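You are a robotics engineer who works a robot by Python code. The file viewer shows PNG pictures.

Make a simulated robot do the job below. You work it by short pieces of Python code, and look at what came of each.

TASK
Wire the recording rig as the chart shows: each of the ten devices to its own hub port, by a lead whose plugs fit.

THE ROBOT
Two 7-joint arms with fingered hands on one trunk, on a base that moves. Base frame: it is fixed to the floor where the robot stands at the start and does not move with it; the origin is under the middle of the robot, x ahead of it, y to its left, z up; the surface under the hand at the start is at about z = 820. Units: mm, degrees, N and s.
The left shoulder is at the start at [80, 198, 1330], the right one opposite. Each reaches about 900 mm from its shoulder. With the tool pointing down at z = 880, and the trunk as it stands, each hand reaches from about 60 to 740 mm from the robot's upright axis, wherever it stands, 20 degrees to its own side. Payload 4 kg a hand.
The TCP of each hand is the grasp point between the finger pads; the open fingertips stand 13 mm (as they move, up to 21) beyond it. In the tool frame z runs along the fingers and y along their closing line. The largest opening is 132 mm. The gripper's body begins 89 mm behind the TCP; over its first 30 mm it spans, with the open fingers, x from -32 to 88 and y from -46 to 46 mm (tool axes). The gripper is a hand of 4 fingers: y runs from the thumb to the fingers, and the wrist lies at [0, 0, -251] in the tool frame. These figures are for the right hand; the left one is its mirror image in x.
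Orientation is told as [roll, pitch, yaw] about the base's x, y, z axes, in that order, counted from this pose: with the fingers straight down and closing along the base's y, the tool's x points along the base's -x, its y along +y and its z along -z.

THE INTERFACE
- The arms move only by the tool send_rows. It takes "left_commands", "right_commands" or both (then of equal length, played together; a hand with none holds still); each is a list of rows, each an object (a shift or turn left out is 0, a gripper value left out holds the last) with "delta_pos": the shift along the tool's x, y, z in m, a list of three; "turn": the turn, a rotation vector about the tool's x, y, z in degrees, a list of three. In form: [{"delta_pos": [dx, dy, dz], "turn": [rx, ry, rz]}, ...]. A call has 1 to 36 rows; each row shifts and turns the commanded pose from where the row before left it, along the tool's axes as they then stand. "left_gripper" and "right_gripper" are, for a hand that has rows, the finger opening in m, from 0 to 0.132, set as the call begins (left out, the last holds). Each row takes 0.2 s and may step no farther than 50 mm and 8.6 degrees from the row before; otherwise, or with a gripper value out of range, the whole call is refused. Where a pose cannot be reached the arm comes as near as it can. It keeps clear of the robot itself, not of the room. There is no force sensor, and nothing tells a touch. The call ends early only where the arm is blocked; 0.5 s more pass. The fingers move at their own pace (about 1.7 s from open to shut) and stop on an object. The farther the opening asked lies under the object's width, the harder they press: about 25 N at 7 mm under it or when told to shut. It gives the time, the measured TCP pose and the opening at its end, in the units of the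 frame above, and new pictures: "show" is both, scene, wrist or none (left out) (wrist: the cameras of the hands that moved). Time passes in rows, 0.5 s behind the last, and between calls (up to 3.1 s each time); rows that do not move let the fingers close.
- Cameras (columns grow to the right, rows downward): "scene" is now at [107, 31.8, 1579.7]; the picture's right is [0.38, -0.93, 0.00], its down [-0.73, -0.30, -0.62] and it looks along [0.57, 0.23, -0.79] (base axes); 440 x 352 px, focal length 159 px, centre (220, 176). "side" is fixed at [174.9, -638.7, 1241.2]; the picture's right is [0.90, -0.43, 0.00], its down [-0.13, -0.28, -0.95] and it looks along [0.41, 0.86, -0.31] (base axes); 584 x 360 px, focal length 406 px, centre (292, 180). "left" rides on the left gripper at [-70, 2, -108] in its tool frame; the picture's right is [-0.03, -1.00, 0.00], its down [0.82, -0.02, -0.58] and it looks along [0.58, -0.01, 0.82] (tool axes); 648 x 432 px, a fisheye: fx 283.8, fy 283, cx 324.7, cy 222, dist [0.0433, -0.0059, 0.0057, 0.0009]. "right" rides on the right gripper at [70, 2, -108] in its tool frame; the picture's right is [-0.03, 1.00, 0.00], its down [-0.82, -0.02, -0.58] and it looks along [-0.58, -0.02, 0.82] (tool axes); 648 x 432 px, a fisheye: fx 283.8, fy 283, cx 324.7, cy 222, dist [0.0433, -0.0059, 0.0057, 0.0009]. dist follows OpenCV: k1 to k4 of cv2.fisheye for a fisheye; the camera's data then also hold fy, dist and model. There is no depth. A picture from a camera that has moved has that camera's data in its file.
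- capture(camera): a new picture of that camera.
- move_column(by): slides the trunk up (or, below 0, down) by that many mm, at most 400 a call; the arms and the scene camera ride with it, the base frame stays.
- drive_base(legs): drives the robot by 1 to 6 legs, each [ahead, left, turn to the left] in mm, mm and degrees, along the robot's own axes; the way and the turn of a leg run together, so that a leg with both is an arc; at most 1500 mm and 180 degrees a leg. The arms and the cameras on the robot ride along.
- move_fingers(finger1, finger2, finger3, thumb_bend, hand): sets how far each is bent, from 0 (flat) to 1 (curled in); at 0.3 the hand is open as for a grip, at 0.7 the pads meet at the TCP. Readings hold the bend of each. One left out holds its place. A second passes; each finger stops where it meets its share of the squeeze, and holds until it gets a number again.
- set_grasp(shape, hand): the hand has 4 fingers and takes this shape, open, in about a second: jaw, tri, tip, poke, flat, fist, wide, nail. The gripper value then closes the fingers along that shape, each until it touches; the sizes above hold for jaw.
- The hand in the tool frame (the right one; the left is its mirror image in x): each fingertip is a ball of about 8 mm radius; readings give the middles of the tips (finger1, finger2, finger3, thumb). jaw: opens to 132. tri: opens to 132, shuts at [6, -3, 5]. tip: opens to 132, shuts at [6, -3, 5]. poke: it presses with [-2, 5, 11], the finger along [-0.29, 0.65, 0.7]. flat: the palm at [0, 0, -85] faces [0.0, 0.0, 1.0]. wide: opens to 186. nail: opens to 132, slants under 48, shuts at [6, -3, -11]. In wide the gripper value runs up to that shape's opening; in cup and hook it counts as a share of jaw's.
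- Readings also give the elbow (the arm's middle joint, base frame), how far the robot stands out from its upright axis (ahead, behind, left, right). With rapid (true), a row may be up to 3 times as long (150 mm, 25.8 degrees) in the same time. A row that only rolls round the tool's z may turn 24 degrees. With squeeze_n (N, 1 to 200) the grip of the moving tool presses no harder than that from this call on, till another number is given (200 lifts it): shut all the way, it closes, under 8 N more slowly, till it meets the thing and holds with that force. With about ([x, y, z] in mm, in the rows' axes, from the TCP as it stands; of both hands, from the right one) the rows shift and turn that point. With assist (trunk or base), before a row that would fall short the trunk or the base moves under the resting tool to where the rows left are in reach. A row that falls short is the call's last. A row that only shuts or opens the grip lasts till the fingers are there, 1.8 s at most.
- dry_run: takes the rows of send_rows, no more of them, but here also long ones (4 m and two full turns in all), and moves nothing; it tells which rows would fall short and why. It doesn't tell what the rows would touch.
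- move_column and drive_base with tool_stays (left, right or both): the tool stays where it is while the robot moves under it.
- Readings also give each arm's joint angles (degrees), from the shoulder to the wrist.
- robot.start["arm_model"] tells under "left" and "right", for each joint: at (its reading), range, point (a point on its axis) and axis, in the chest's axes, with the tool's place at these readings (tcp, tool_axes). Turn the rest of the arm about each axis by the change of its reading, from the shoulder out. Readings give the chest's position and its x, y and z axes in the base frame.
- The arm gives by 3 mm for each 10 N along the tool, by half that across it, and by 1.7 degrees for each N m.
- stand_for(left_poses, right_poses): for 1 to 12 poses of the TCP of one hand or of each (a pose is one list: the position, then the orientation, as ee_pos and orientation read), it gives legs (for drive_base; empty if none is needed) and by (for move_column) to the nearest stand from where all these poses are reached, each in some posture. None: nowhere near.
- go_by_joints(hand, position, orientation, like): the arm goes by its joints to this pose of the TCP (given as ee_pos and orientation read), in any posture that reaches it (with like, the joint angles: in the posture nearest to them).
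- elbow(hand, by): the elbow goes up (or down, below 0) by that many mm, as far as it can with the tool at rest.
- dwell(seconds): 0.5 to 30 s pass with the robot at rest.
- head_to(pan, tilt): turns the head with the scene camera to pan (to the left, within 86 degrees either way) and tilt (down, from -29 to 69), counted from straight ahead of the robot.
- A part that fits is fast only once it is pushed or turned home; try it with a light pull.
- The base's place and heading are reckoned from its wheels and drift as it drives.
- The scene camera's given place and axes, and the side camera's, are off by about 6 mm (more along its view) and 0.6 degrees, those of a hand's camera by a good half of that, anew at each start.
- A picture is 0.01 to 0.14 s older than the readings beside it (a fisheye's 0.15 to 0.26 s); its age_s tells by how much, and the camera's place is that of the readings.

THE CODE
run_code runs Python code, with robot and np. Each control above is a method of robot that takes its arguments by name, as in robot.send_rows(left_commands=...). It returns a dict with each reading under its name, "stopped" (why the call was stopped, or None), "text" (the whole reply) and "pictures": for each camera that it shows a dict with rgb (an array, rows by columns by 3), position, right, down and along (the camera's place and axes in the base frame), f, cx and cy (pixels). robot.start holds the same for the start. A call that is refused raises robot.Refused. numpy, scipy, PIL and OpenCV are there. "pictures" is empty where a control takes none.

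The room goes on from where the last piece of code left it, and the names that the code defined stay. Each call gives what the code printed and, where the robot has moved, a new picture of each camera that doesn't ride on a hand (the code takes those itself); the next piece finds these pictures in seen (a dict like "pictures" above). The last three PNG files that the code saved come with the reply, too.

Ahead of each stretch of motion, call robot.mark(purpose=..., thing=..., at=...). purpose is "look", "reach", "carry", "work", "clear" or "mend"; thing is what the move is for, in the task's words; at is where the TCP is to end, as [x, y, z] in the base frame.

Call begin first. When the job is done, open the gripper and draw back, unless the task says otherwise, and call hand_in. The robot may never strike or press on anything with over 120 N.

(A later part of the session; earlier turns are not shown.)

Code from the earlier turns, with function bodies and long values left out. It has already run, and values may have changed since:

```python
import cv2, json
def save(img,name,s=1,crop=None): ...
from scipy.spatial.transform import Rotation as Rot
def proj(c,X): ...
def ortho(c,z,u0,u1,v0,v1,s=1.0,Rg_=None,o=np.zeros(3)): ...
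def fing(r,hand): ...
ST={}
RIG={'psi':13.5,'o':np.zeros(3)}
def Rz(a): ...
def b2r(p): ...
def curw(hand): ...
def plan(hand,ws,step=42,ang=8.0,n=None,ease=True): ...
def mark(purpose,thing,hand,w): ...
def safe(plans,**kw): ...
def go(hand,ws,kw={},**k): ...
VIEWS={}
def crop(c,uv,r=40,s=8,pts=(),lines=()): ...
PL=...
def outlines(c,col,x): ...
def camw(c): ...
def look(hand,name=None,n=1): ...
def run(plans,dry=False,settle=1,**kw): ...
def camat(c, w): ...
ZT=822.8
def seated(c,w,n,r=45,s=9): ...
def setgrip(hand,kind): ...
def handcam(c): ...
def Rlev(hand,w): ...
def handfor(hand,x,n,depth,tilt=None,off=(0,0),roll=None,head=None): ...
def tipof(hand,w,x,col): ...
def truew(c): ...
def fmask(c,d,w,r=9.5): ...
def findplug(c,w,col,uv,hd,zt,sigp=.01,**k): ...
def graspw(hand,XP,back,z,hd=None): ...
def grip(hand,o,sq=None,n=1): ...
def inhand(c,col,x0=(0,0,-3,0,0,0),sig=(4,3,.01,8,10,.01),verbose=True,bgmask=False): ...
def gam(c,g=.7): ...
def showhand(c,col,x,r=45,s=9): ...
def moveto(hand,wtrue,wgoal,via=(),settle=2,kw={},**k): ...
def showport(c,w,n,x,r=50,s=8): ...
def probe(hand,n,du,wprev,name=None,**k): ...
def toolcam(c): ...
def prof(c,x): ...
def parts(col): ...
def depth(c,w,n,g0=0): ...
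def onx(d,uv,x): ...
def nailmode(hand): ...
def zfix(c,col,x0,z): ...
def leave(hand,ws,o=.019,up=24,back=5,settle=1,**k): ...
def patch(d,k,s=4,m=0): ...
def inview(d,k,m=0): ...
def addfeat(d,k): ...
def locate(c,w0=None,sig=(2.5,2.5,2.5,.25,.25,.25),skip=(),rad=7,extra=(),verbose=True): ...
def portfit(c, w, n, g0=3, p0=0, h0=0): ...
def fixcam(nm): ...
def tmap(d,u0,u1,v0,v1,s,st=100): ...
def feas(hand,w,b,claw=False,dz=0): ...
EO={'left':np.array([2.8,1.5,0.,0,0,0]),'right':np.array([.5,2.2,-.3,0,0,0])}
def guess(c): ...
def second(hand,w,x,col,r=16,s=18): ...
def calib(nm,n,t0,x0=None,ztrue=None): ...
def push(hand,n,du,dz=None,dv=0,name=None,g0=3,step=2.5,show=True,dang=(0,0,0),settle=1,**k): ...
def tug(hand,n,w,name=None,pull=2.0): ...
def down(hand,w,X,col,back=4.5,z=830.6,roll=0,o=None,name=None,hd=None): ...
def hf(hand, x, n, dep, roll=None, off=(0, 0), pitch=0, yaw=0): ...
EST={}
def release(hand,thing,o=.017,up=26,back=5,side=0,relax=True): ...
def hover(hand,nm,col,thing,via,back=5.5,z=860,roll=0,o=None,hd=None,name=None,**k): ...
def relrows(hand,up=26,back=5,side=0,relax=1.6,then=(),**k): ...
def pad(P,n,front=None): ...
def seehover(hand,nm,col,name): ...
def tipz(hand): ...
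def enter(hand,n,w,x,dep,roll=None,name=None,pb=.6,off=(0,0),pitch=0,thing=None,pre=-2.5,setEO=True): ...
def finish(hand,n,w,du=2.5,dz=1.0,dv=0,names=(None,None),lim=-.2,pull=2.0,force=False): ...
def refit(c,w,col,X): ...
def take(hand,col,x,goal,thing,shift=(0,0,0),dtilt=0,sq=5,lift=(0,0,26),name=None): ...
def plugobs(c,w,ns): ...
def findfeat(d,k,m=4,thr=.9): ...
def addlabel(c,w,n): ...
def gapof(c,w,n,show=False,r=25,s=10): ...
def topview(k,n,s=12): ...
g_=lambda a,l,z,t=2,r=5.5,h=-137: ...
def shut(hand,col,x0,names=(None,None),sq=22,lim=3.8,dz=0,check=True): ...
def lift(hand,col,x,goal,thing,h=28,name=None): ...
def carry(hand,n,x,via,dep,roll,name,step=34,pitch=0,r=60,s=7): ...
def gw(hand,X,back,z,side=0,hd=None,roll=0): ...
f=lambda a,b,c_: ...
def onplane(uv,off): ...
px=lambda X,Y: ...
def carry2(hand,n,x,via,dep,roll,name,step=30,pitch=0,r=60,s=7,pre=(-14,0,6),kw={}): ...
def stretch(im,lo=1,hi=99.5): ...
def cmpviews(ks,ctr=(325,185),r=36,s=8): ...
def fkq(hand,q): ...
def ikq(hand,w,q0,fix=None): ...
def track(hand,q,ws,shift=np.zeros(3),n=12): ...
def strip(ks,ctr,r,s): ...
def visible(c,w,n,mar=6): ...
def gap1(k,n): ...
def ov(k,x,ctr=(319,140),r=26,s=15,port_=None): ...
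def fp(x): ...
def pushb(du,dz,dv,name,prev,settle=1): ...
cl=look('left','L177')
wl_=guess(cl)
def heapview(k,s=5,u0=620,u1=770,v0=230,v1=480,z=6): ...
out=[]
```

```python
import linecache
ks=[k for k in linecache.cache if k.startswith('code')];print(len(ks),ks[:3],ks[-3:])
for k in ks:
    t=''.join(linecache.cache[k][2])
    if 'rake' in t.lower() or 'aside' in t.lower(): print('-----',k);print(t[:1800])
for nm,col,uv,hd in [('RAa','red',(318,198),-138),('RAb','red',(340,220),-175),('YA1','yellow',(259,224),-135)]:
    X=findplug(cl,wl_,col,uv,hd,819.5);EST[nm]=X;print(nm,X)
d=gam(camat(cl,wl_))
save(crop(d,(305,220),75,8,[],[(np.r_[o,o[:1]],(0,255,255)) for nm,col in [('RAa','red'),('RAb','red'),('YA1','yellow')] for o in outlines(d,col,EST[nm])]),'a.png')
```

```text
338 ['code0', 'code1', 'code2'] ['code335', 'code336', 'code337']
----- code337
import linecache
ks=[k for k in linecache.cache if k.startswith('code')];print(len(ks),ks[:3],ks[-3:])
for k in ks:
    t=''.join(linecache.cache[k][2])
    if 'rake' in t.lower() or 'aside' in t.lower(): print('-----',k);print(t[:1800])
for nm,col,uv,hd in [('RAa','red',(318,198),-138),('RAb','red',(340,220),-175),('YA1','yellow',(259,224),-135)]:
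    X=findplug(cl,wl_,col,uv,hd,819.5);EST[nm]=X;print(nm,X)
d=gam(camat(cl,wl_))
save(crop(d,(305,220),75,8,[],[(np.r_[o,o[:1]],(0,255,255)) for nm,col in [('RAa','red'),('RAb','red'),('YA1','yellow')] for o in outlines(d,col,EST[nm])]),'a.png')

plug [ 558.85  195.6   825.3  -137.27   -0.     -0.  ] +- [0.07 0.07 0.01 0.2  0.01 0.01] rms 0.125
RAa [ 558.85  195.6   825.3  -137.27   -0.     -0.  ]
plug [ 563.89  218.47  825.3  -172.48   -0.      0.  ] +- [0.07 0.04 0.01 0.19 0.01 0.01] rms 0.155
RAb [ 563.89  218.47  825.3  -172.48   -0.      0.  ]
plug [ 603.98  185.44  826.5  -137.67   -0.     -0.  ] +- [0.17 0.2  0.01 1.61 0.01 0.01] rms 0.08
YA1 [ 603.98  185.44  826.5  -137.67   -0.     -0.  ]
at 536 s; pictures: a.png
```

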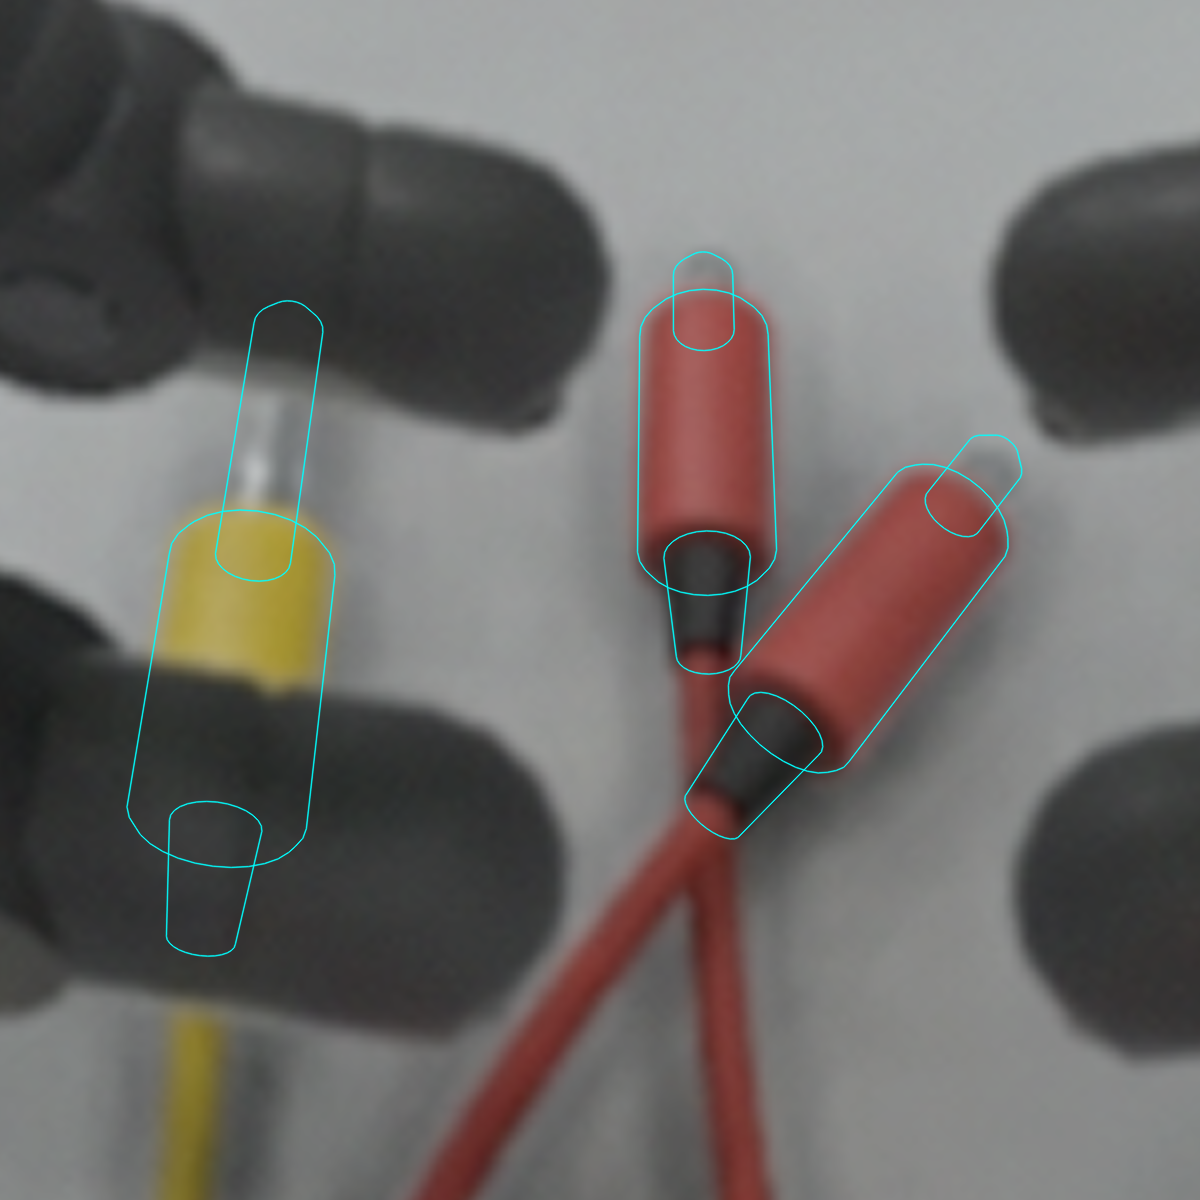

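```python
import re
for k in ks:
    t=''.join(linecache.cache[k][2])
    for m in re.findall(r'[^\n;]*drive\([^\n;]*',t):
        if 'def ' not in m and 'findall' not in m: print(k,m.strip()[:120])
print(RIG, b2r(np.array([174.9,-638.7,1241.2])))
print({k:ST[k] for k in ST if 'stands' in k or 'elbow' in k})
s_=fixcam('side');sc=fixcam('scene')
save(tmap(sc,250,950,-900,750,.9,100),'a.png');save(gam(sc)['rgb'],'b.png',3)
tipz('left');print(ST['left_fingertips'],ST['left_joint angles'])
```

```text
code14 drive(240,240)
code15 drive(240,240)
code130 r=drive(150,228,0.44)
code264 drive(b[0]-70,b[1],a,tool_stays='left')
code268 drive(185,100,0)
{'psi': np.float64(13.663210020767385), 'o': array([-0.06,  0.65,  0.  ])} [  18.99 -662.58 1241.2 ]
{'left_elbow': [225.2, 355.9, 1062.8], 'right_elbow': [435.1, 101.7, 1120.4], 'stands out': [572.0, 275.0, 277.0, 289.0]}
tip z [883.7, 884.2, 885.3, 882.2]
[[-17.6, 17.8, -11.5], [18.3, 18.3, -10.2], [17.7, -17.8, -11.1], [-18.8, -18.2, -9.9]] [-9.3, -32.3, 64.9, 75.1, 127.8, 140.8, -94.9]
at 536 s; pictures: a.png, b.png
```

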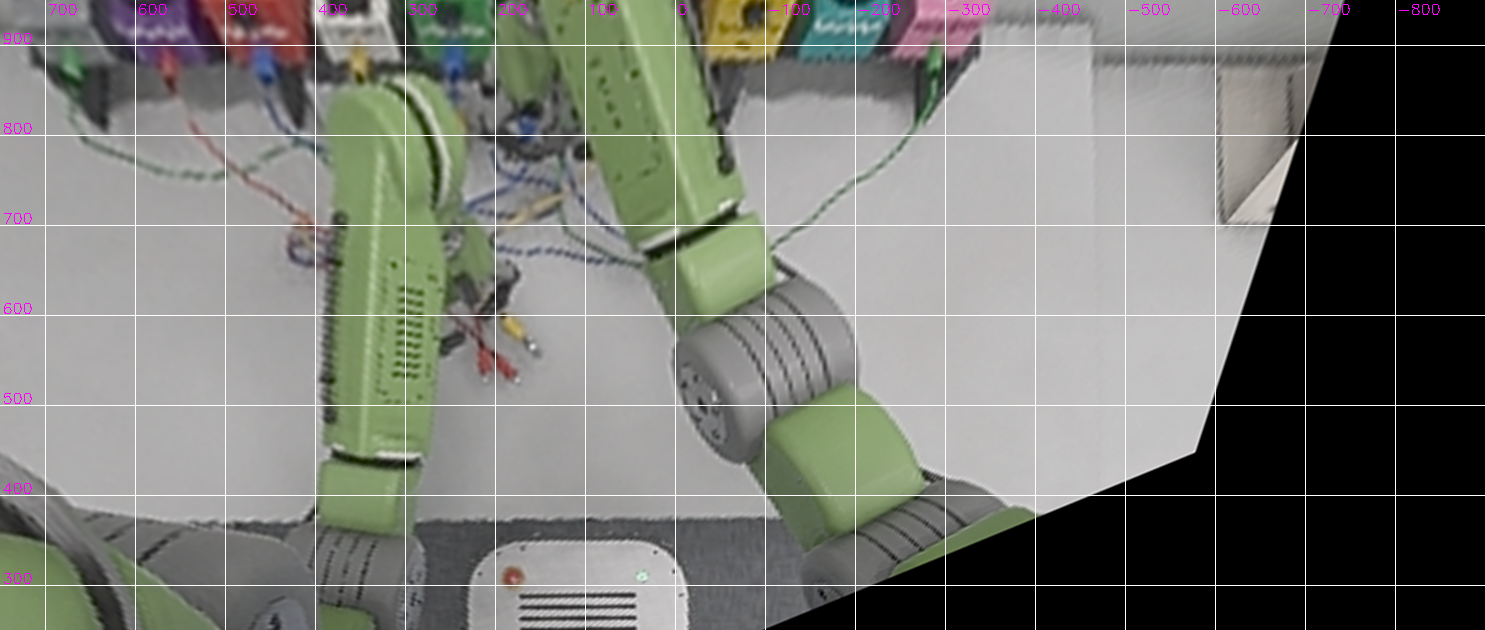

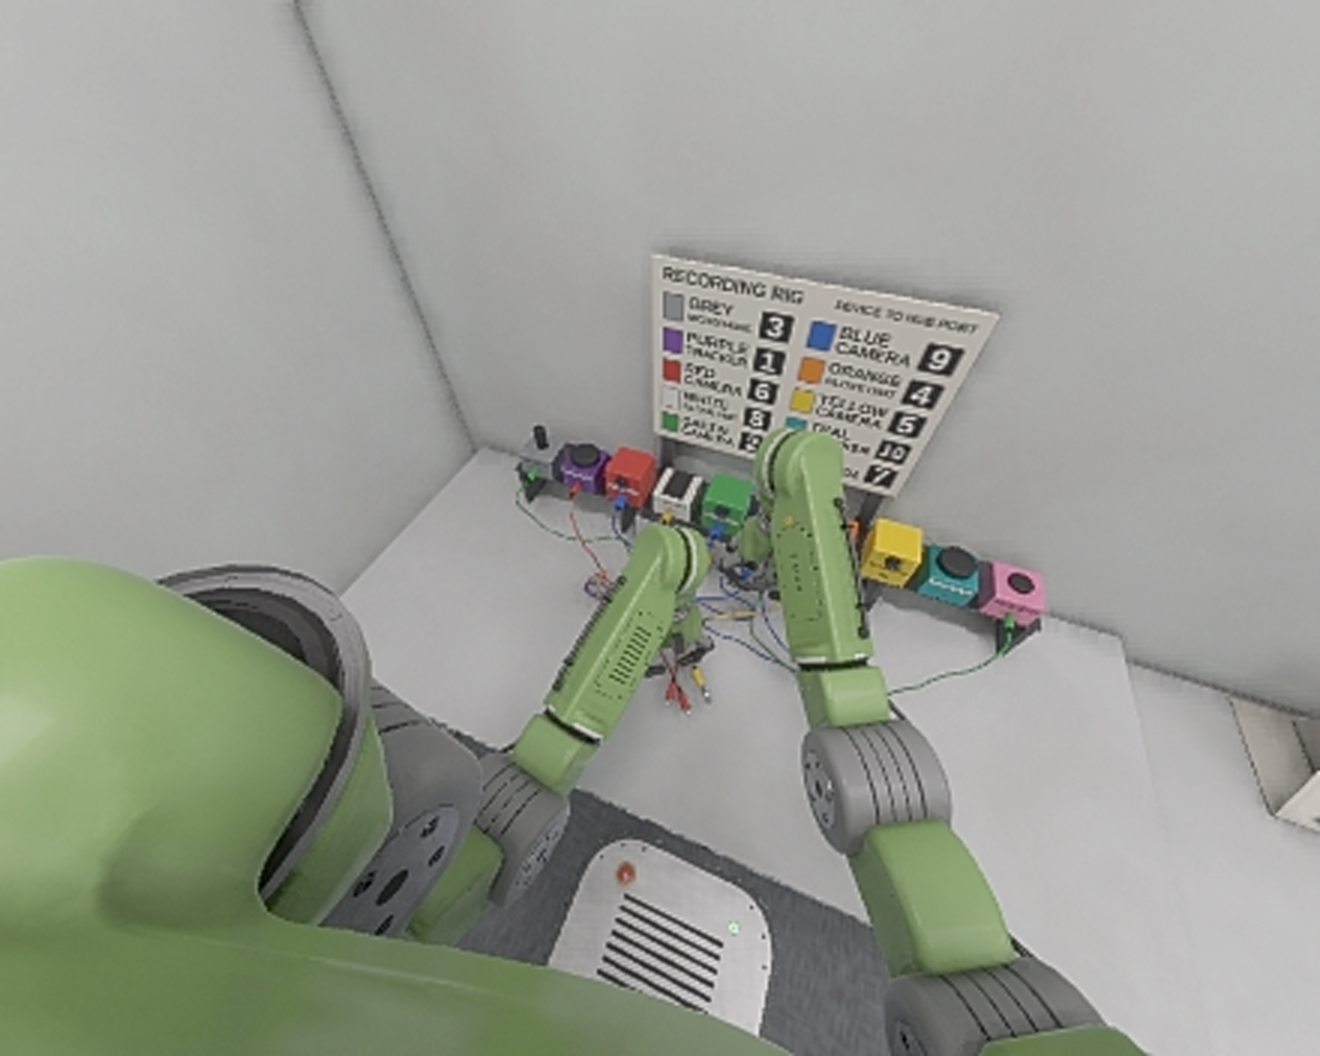

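```python
def raa(a,b,X=None):
    X=EST['RAa'] if X is None else X
    return X[:2]+Rz(X[3])[:2,:2]@[a,b]
ph=raa(-16.2,-22.1);print(ph)
wr=np.r_[ph[0]+0,ph[1]+0,868,148,-6,0]-np.r_[EO['right'][:3],0,0,0]
wl=np.r_[655,415,965,-125,3,0]
PR=plan('right',[[700,128,992,28,2,0],[625,150,975,95,0,0],wr+[4,-6,45,-8,2,0],wr],step=36)
PLf=plan('left',[[590,245,925,-140,3,0],[625,340,962,-132,3,0],wl],step=30)
print(len(PR),len(PLf));n=max(len(PR),len(PLf));PP={'right':pad(PR,n),'left':pad(PLf,n)}
print(np.linalg.norm(PP['right'][:,:2]-PP['left'][:,:2],axis=1).round())
track('right',ST['right_joint angles'],[[625,150,975,95,0,0],wr,[540,-100,930,140,2,0],[540,-450,930,130,2,0]])
print(run(PP,dry=True))
```

```text
[555.75 222.83]
20 9
[176. 173. 177. 188. 204. 224. 245. 268. 278. 275. 272. 268. 264. 257. 249. 240. 232. 226. 223. 222.]
    [625 150 975  95   0   0] [-33. -15.  83.  43. 123. 144. -29.] [  40. -223. -162.]
    [553. 218. 869. 148.  -6.   0.] [-49. -15.  71.  43. 133. 120. -50.] [  48. -233. -162.]
    [ 540 -100  930  140    2    0] [   4.  -62.  100.   65.  134.  131. -101.] [ -72. -190.  -78.]
    [ 540 -450  930  130    2    0] [  53.   -4.   81.   22.  136.  126. -137.] [  70. -189. -167.]
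every row is in reach
at 536 s; pictures: scene, side
```

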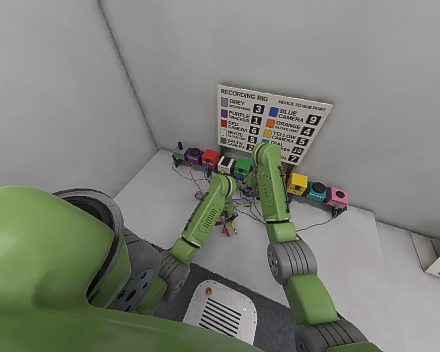

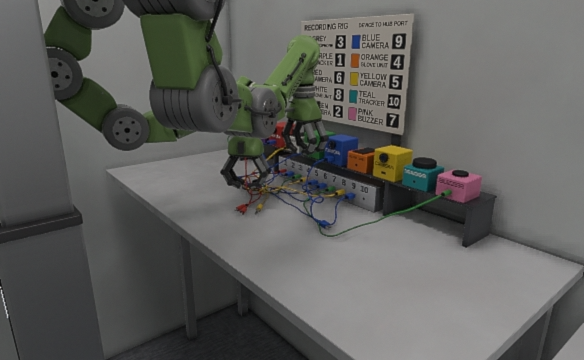

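```python
mark('reach','red lead for the teal tracker','right',wr)
run(PP,settle=2,right_gripper=.030)
c=look('right','R125');w=guess(c);print(w,curw('right'));fing(ST,'right');tipz('right')
d=camat(c,w)
for nm,col in [('RAa','red'),('RAb','red'),('YA1','yellow')]:
    X=findplug(c,w,col,EST[nm][:3],EST[nm][3],819.5);X=refit(c,w,col,X);print(nm,X,X[:2]-EST[nm][:2]);EST[nm+'r']=X
save(crop(gam(d),(320,230),130,5,[],[(np.r_[o,o[:1]],(0,255,255)) for nm,col in [('RAar','red'),('RAbr','red'),('YA1r','yellow')] for o in outlines(d,col,EST[nm])]),'a.png')
cl=look('left','L178');save(gam(cl)['rgb'],'b.png',2)
```

```text
right t 540.9 w [549.4  220.01 866.99 147.73  -6.2    0.1 ] err [-3.23  1.94 -1.73 -0.27 -0.2   0.1 ] q [-50 -15  67  47 132 121 -50]
left t 540.9 w [ 655.57  414.98  966.12 -124.86    3.3     0.  ] err [ 0.57 -0.02  1.12  0.14  0.3  -0.  ] q [  20  -14   79   46  121  149 -115]
[554.55 223.8  866.83 147.85  -6.07   0.01] [552.63 218.06 868.73 148.    -6.     0.  ]
right nail 27.6 [0.66, 0.66, 0.66, 0.5] [[17.6, 23.9, -10.8], [-18.5, 23.2, -10.4], [-17.5, -22.7, -10.5], [18.6, -23.1, -11.2]] None
tip z [870.7, 866.4, 866.5, 871.1]
plug [ 561.32  199.25  825.3  -139.14    0.      0.  ] +- [0.05 0.05 0.01 0.19 0.01 0.01] rms 0.08
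plug [ 560.82  199.56  823.81 -139.17    0.      0.  ] +- [0.24 0.15 0.7  0.19 0.01 0.01] rms 0.08
RAa [ 560.82  199.56  823.81 -139.17    0.      0.  ] [1.97 3.95]
plug [ 566.68  223.    825.3  -171.04   -0.      0.  ] +- [0.04 0.03 0.01 0.13 0.01 0.01] rms 0.149
plug [ 566.57  223.08  825.02 -171.02   -0.      0.  ] +- [0.13 0.1  0.33 0.13 0.01 0.01] rms 0.145
RAb [ 566.57  223.08  825.02 -171.02   -0.      0.  ] [2.68 4.61]
plug [ 606.16  188.38  826.5  -137.94   -0.      0.  ] +- [0.03 0.03 0.01 0.12 0.01 0.01] rms 0.071
plug [ 606.04  188.45  825.15 -137.9    -0.      0.  ] +- [0.04 0.03 0.24 0.12 0.01 0.01] rms 0.071
YA1 [ 606.04  188.45  825.15 -137.9    -0.      0.  ] [2.06 3.01]
at 541 s; pictures: scene, side, a.png, b.png
```

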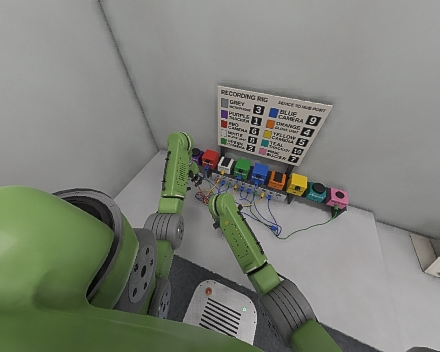

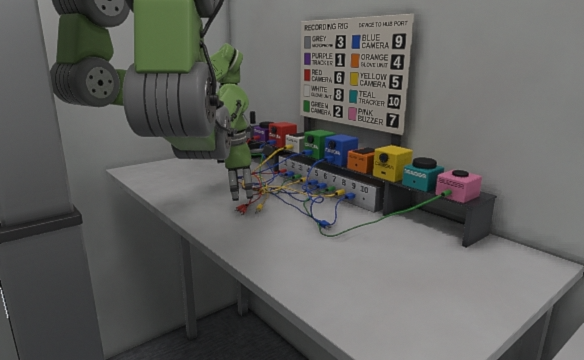

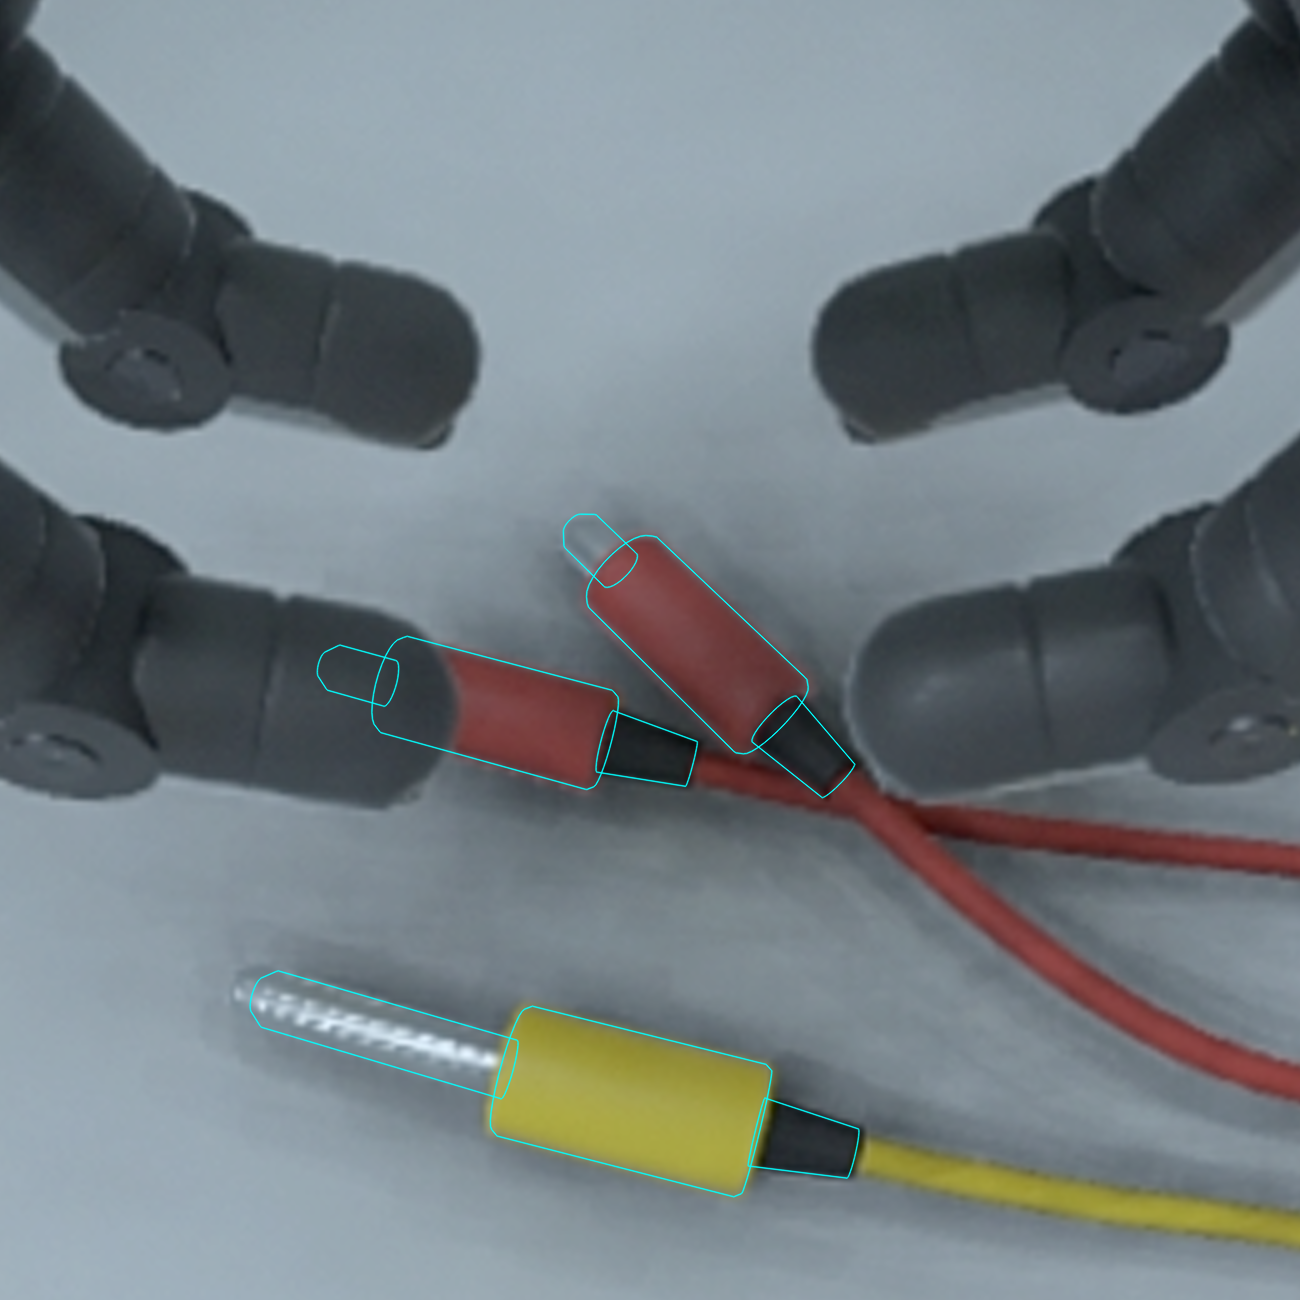

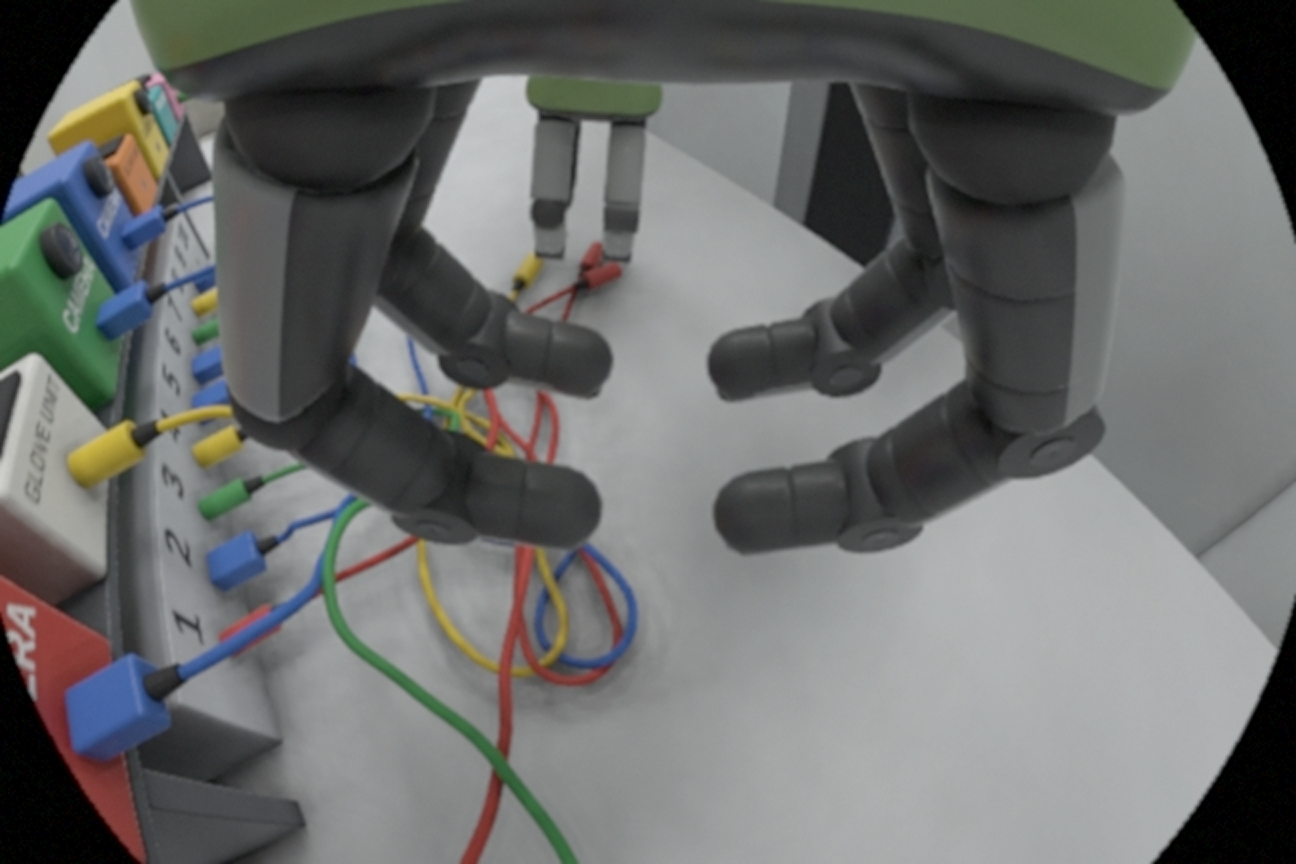

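```python
Xa=EST['RAar'].copy();Xa[:2]=[561.1,199.4];Xa[3]=-138.3
hl=Rz(148)[:2,1]
p0=raa(6.5,-16.5,Xa)-23*hl;p1=raa(6.5-17.3,-16.5-10,Xa)-23*hl;print(p0,p1)
e_=curw('right')-w
W0=np.r_[p0,829.5,148,-10,0]+e_;W1=np.r_[p1,829.5,148,-10,0]+e_
mark('reach','red lead for the teal tracker','right',W1)
P1=plan('right',[W0+[0,0,14,0,0,0],W0],step=12)
P=np.vstack([P1,W0,W0+np.outer(np.linspace(0,1,5)[1:],W1-W0)])
PP={'right':P,'left':np.array([curw('left')]*len(P))}
safe(PP,settle=2,left_gripper=.11)
c=look('right','R126');w=guess(c);tipz('right');print(w)
save(crop(gam(c),(320,230),130,5),'a.png')
cl=look('left','L179');save(gam(cl)['rgb'],'b.png',2)
```

```text
[557.46 226.9 ] [563.72 245.88]
right t 543.4 w [562.49 241.98 830.11 148.12 -10.     0.1 ] err [ 0.69  1.84 -1.28 -0.03 -0.07  0.11] q [-53  -6  57  43 133 113 -43]
left t 543.4 w [ 655.49  415.1   966.02 -124.86    3.3     0.  ] err [ 0.49  0.1   1.02  0.14  0.3  -0.  ] q [  20  -14   79   46  121  149 -115]
tip z [836.1, 829.5, 830.1, 836.6]
[565.57 246.01 830.03 148.11  -9.98   0.01]
at 544 s; pictures: scene, side, a.png, b.png
```

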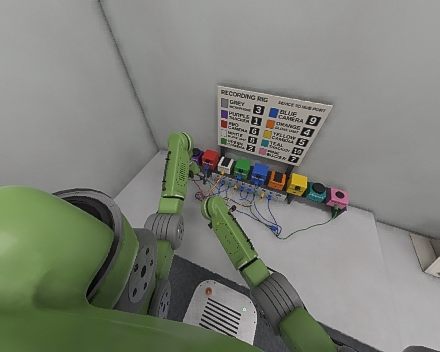

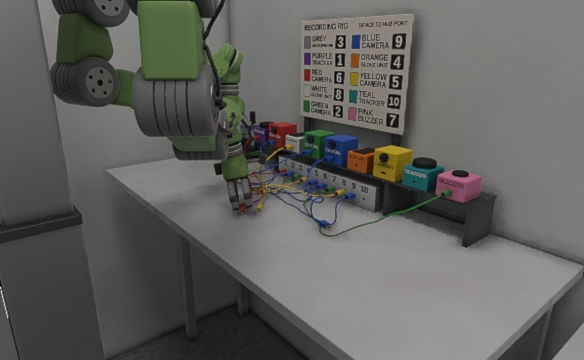

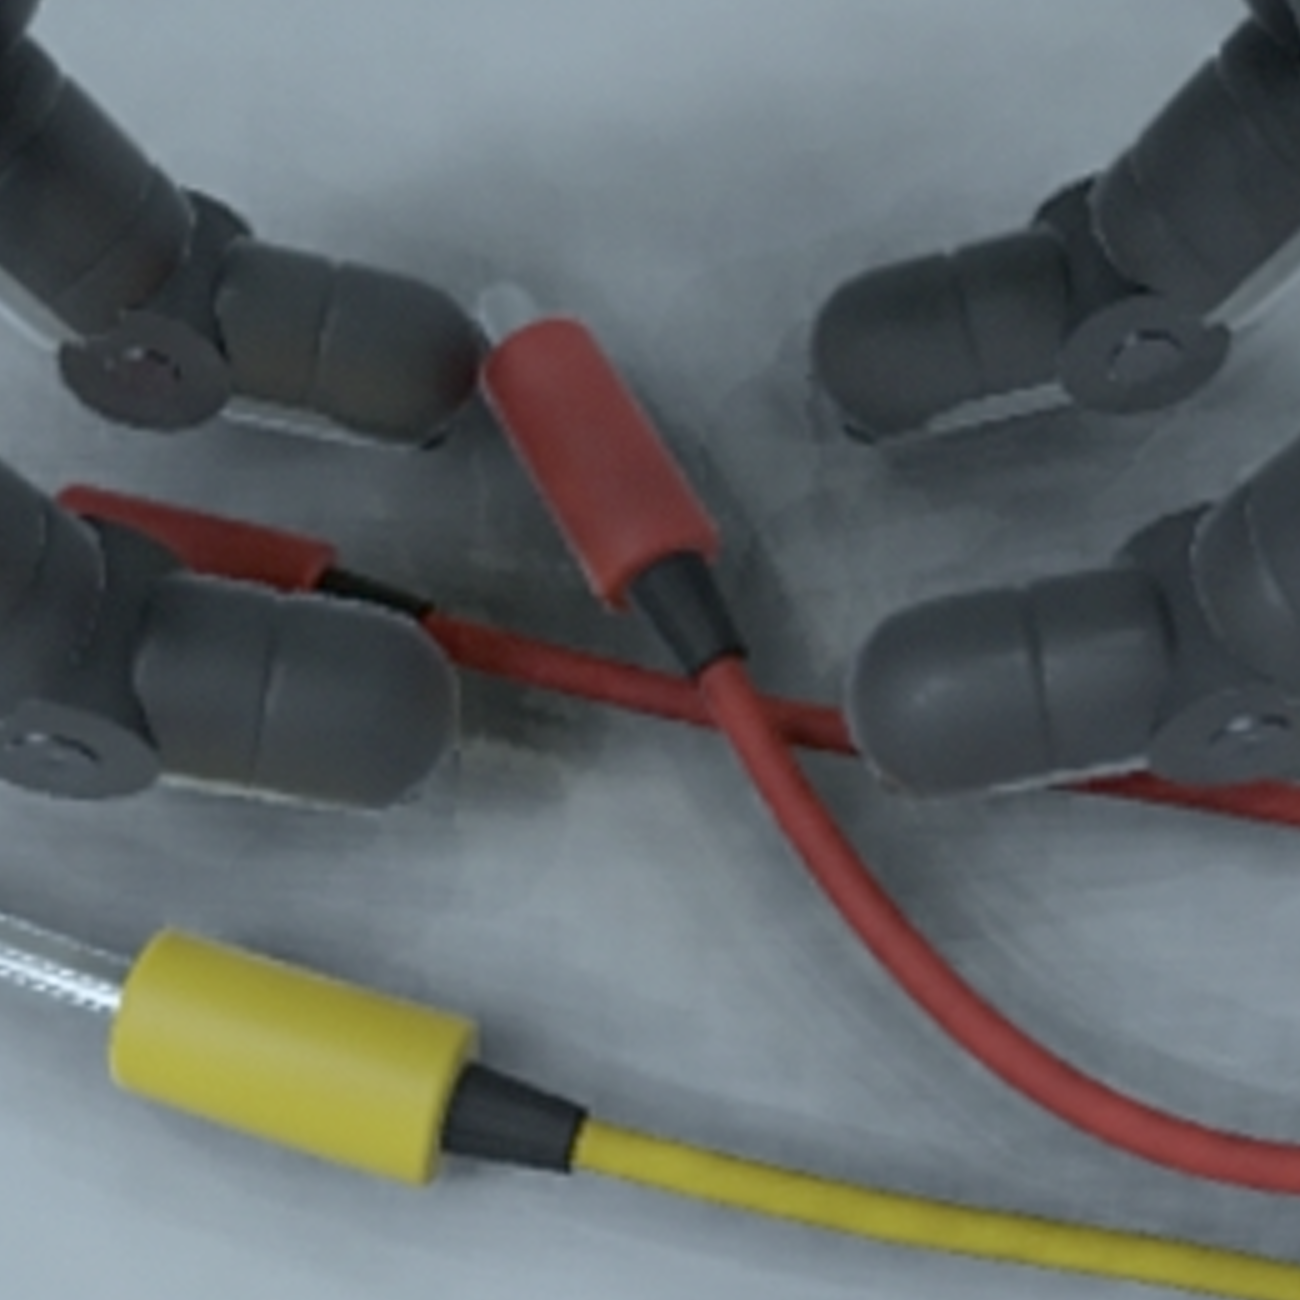

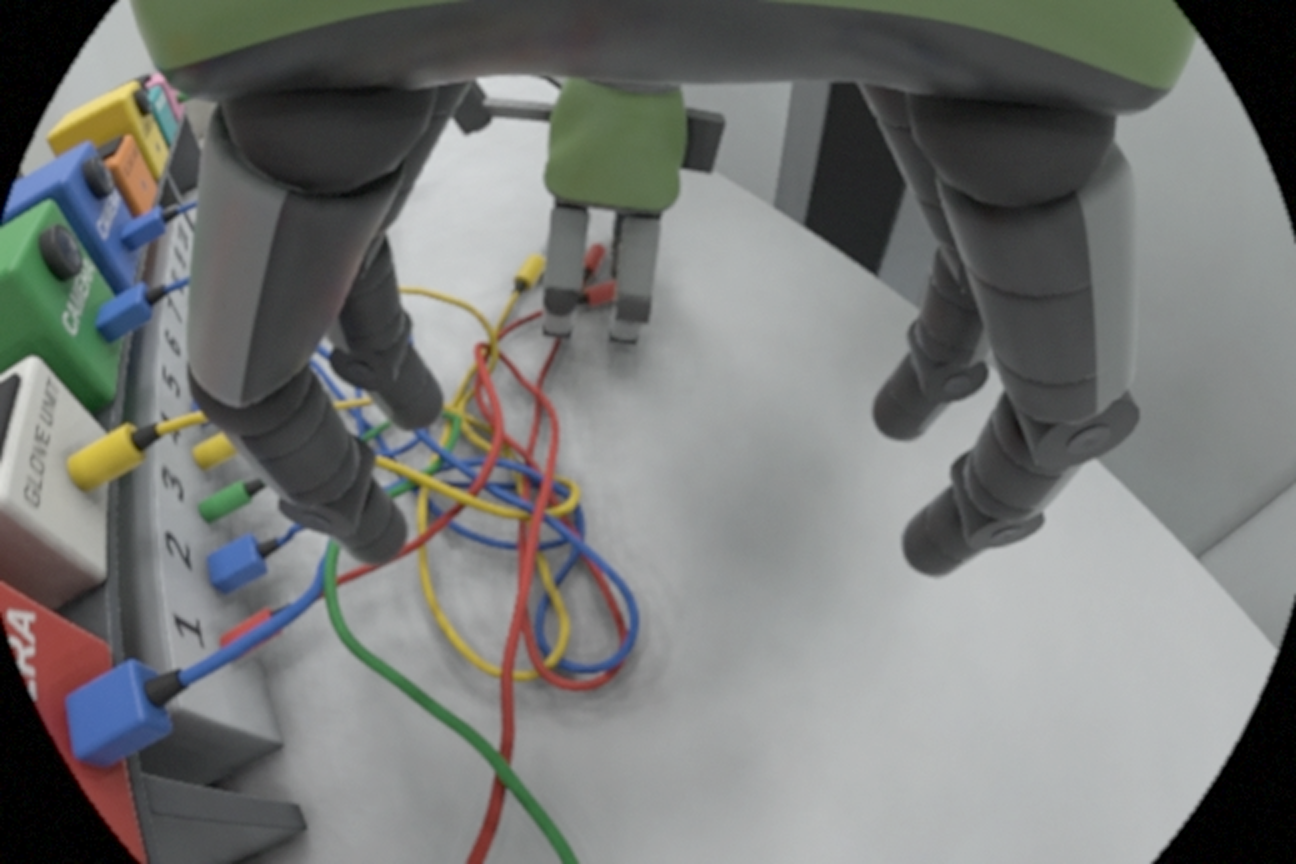

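```python
Xb=findplug(c,w,'red',(309,193),175,819);Xb=refit(c,w,'red',Xb);EST['RAbr']=Xb
Xy=findplug(c,w,'yellow',EST['YA1r'][:3],-138,818.3);print(Xy[:2]-EST['YA1r'][:2])
d=camat(c,w)
Xa2=Xa.copy();Xa2[:2]+=Xy[:2]-EST['YA1r'][:2];Xa2[2]=824.3
def segd(P,A,B):
    t=np.clip((P-A)@(B-A)/((B-A)@(B-A)),0,1);return np.linalg.norm(P-(A+t[:,None]*(B-A)),axis=1)
def clear(wp,o,obs,al=25):
    R=Rz(wp[3])@Rot.from_euler('x',wp[5],degrees=True).as_matrix()@Rot.from_euler('y',-wp[4],degrees=True).as_matrix();out={}
    t=np.linspace(0,26,14)
    for nm,xx,s in [('LF',0,1),('RF',0,-1),('LR',-36,1),('RR',-36,-1)]:
        P=wp[:3]+np.c_[np.full(14,xx),s*(o/2+8+t*np.cos(np.radians(al))),t*np.sin(np.radians(al))]@R.T
        for k,(X,col) in obs.items():
            a=Rz(X[3])[:,0];m=PL[col]
            dd=min((segd(P,X[:3]-10*a,X[:3]+10*a)-m['r']).min(),(segd(P,X[:3]-22*a,X[:3]-13*a)-3).min(),(segd(P,X[:3]+13*a,X[:3]+(11+m['tl'])*a)-m['tr']).min())-8
            if dd<6: out[nm+'-'+k]=round(float(dd),1)
    return out
hb=Xb[3]%360;print(Xb,hb)
for back in (3,5):
  for dh in (0,-8,-16):
    for tilt,roll in ((0,0),(2,4),(-3,4)):
        g=gw('right',Xb,back,828.5,hd=hb+dh,roll=roll);g[4]=tilt;print(back,dh,tilt,roll,clear(g,19,{'RAa':(Xa2,'red'),'YA1':(Xy,'yellow')}))
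save(crop(gam(d),(320,230),130,5,[],[(np.r_[o,o[:1]],(0,255,255)) for X_,col in [(Xa2,'red'),(Xb,'red'),(Xy,'yellow')] for o in outlines(d,col,X_)]),'a.png')
```

```text
plug [570.72 237.72 824.8  174.14   0.    -0.  ] +- [0.03 0.02 0.01 0.1  0.01 0.01] rms 0.105
plug [571.34 237.35 826.2  174.22   0.    -0.  ] +- [0.09 0.06 0.2  0.1  0.01 0.01] rms 0.105
plug [ 603.8   187.53  825.3  -137.93    0.      0.  ] +- [0.02 0.02 0.01 0.09 0.01 0.01] rms 0.079
[-2.24 -0.92]
[571.34 237.35 826.2  174.22   0.    -0.  ] 174.21743087593222
3 0 0 0 {'LF-RAa': -3.7, 'LR-YA1': -2.0}
3 0 2 4 {'LF-RAa': -2.5, 'LR-YA1': -1.0}
3 0 -3 4 {'LF-RAa': -2.5, 'LR-YA1': 1.9}
3 -8 0 0 {'LF-RAa': -3.5, 'LR-YA1': -1.7}
3 -8 2 4 {'LF-RAa': -1.5, 'LR-YA1': -1.0}
3 -8 -3 4 {'LF-RAa': -1.5, 'LR-YA1': 1.6}
3 -16 0 0 {'LF-RAa': -2.7, 'LR-YA1': -0.8}
3 -16 2 4 {'LF-RAa': -1.0, 'LR-YA1': -0.3}
3 -16 -3 4 {'LF-RAa': -0.8, 'LR-YA1': 2.0}
5 0 0 0 {'LF-RAa': -4.4, 'LR-YA1': -2.7}
5 0 2 4 {'LF-RAa': -3.1, 'LR-YA1': -1.6}
5 0 -3 4 {'LF-RAa': -3.1, 'LR-YA1': 1.3}
5 -8 0 0 {'LF-RAa': -3.2, 'LR-YA1': -2.7}
5 -8 2 4 {'LF-RAa': -2.1, 'LR-YA1': -2.0}
5 -8 -3 4 {'LF-RAa': -2.1, 'LR-YA1': 0.6}
5 -16 0 0 {'LF-RAa': -3.1, 'LR-YA1': -1.9}
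5 -16 2 4 {'LF-RAa': -1.2, 'LR-YA1': -1.4}
5 -16 -3 4 {'LF-RAa': -1.1, 'LR-YA1': 0.9}
at 544 s; pictures: a.png
```

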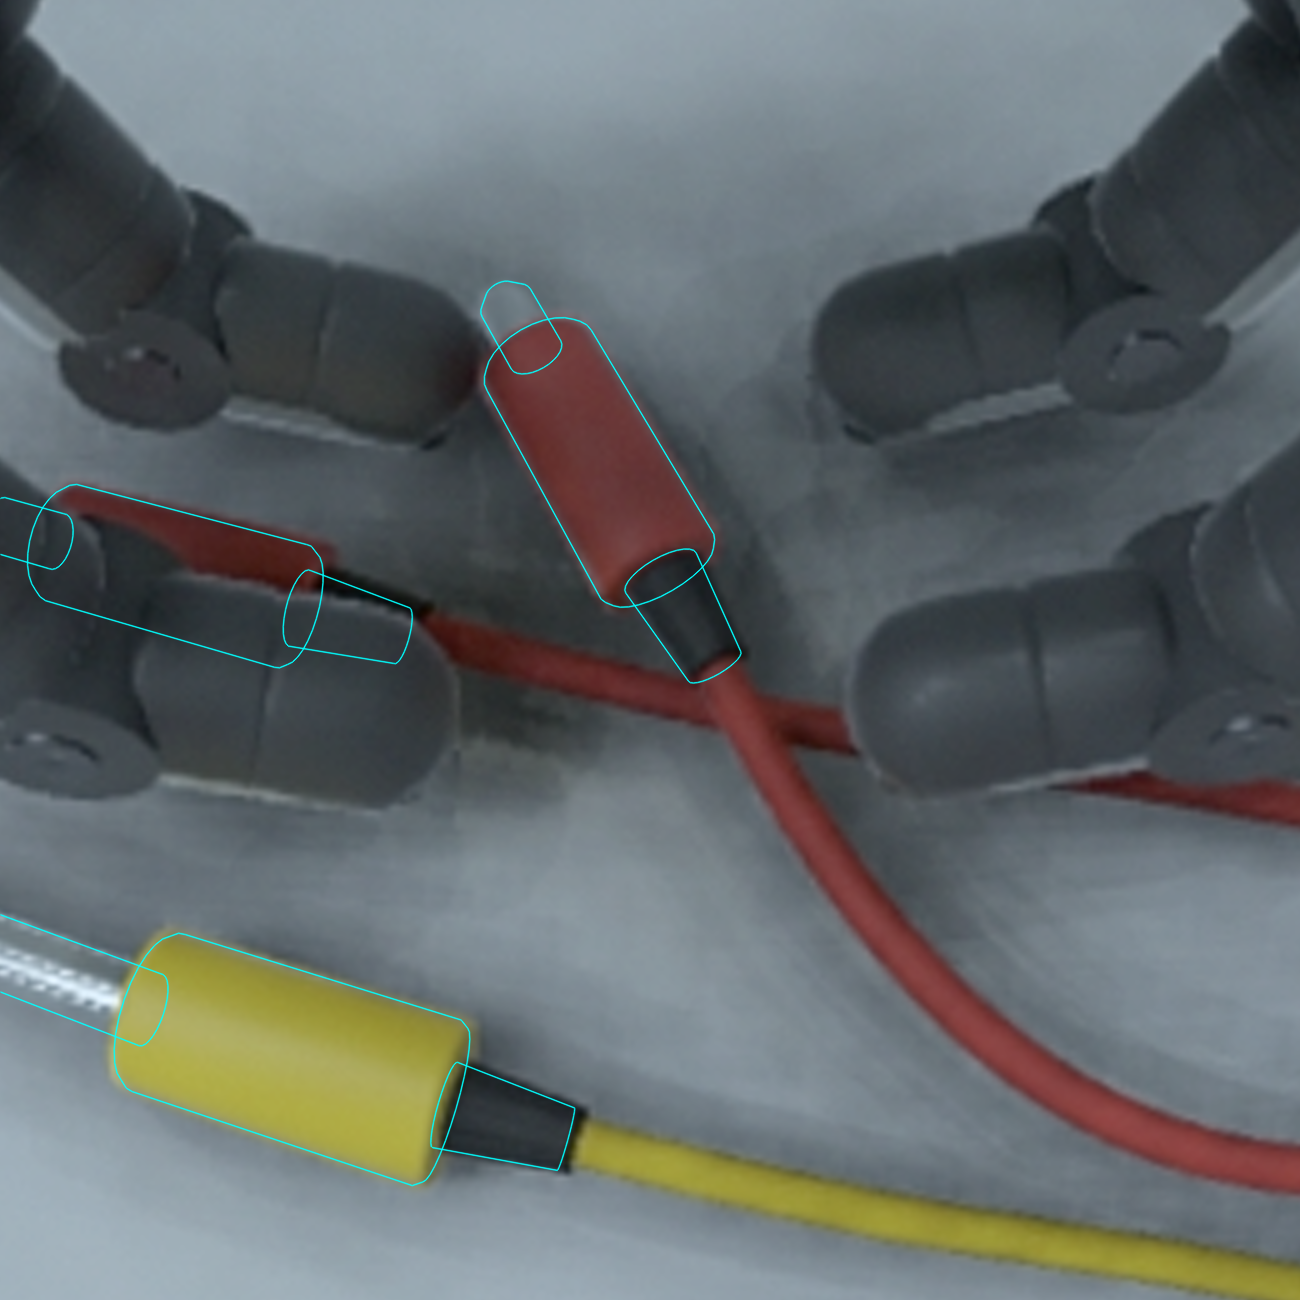

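```python
dv_=Rz(84)[:,0]*14
go('right',[curw('right')+np.r_[dv_,0,0,0]],step=5,kw=dict(settle=2))
c=look('right','R127');w=guess(c)
Xb=findplug(c,w,'red',(309,193),168,819.5);Xb=refit(c,w,'red',Xb);EST['RAbr']=Xb
Xy=findplug(c,w,'yellow',Xy[:3],-138,818.3)
d=camat(c,w);Xa2[:2]=Xa[:2]+Xy[:2]-EST['YA1r'][:2]+[1.3,1.3]
hb=Xb[3]%360;print(Xb,hb)
for back in (4,6):
  for dh in (0,-6):
    for tilt,roll in ((0,0),(-4,3)):
        g=gw('right',Xb,back,828.5,hd=hb+dh,roll=roll);g[4]=tilt;print(back,dh,tilt,roll,clear(g,19,{'RAa':(Xa2,'red'),'YA1':(Xy,'yellow')}))
g=gw('right',Xb,6,822,hd=hb);pts=[proj(d,g[:3]+Rz(hb)@[a,b,0])[0] for a in (0,-36) for b in (-17.5,0,17.5)]
save(crop(gam(d),(320,230),130,5,pts,[(np.r_[o,o[:1]],(0,255,255)) for X_,col in [(Xa2,'red'),(Xb,'red'),(Xy,'yellow')] for o in outlines(d,col,X_)]),'a.png')
```

```text
right t 544.9 w [563.16 252.33 829.91 148.04 -10.     0.  ] err [-0.11 -1.73 -1.48 -0.12 -0.07  0.01] q [-53  -3  55  41 133 112 -42]
plug [572.92 246.64 825.3  164.6    0.    -0.  ] +- [0.03 0.02 0.01 0.1  0.01 0.01] rms 0.073
plug [573.22 246.47 826.01 164.63   0.    -0.  ] +- [0.09 0.05 0.21 0.1  0.01 0.01] rms 0.072
plug [ 603.72  187.29  825.3  -137.86    0.     -0.  ] +- [0.02 0.02 0.01 0.08 0.01 0.01] rms 0.081
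[573.22 246.47 826.01 164.63   0.    -0.  ] 164.6327968918451
4 0 0 0 {'LF-RAa': -0.3, 'LR-YA1': 1.3}
4 0 -4 3 {'LF-RAa': 1.5, 'LR-YA1': 5.1}
4 -6 0 0 {'LF-RAa': 0.6, 'LR-YA1': 2.4}
4 -6 -4 3 {'LF-RAa': 2.4, 'LR-YA1': 5.7}
6 0 0 0 {'LF-RAa': -0.3, 'LR-YA1': 0.2}
6 0 -4 3 {'LF-RAa': 1.1, 'LR-YA1': 4.0}
6 -6 0 0 {'LF-RAa': 0.1, 'LR-YA1': 1.1}
6 -6 -4 3 {'LF-RAa': 1.9, 'LR-YA1': 4.4}
at 545 s; pictures: scene, side, a.png
```

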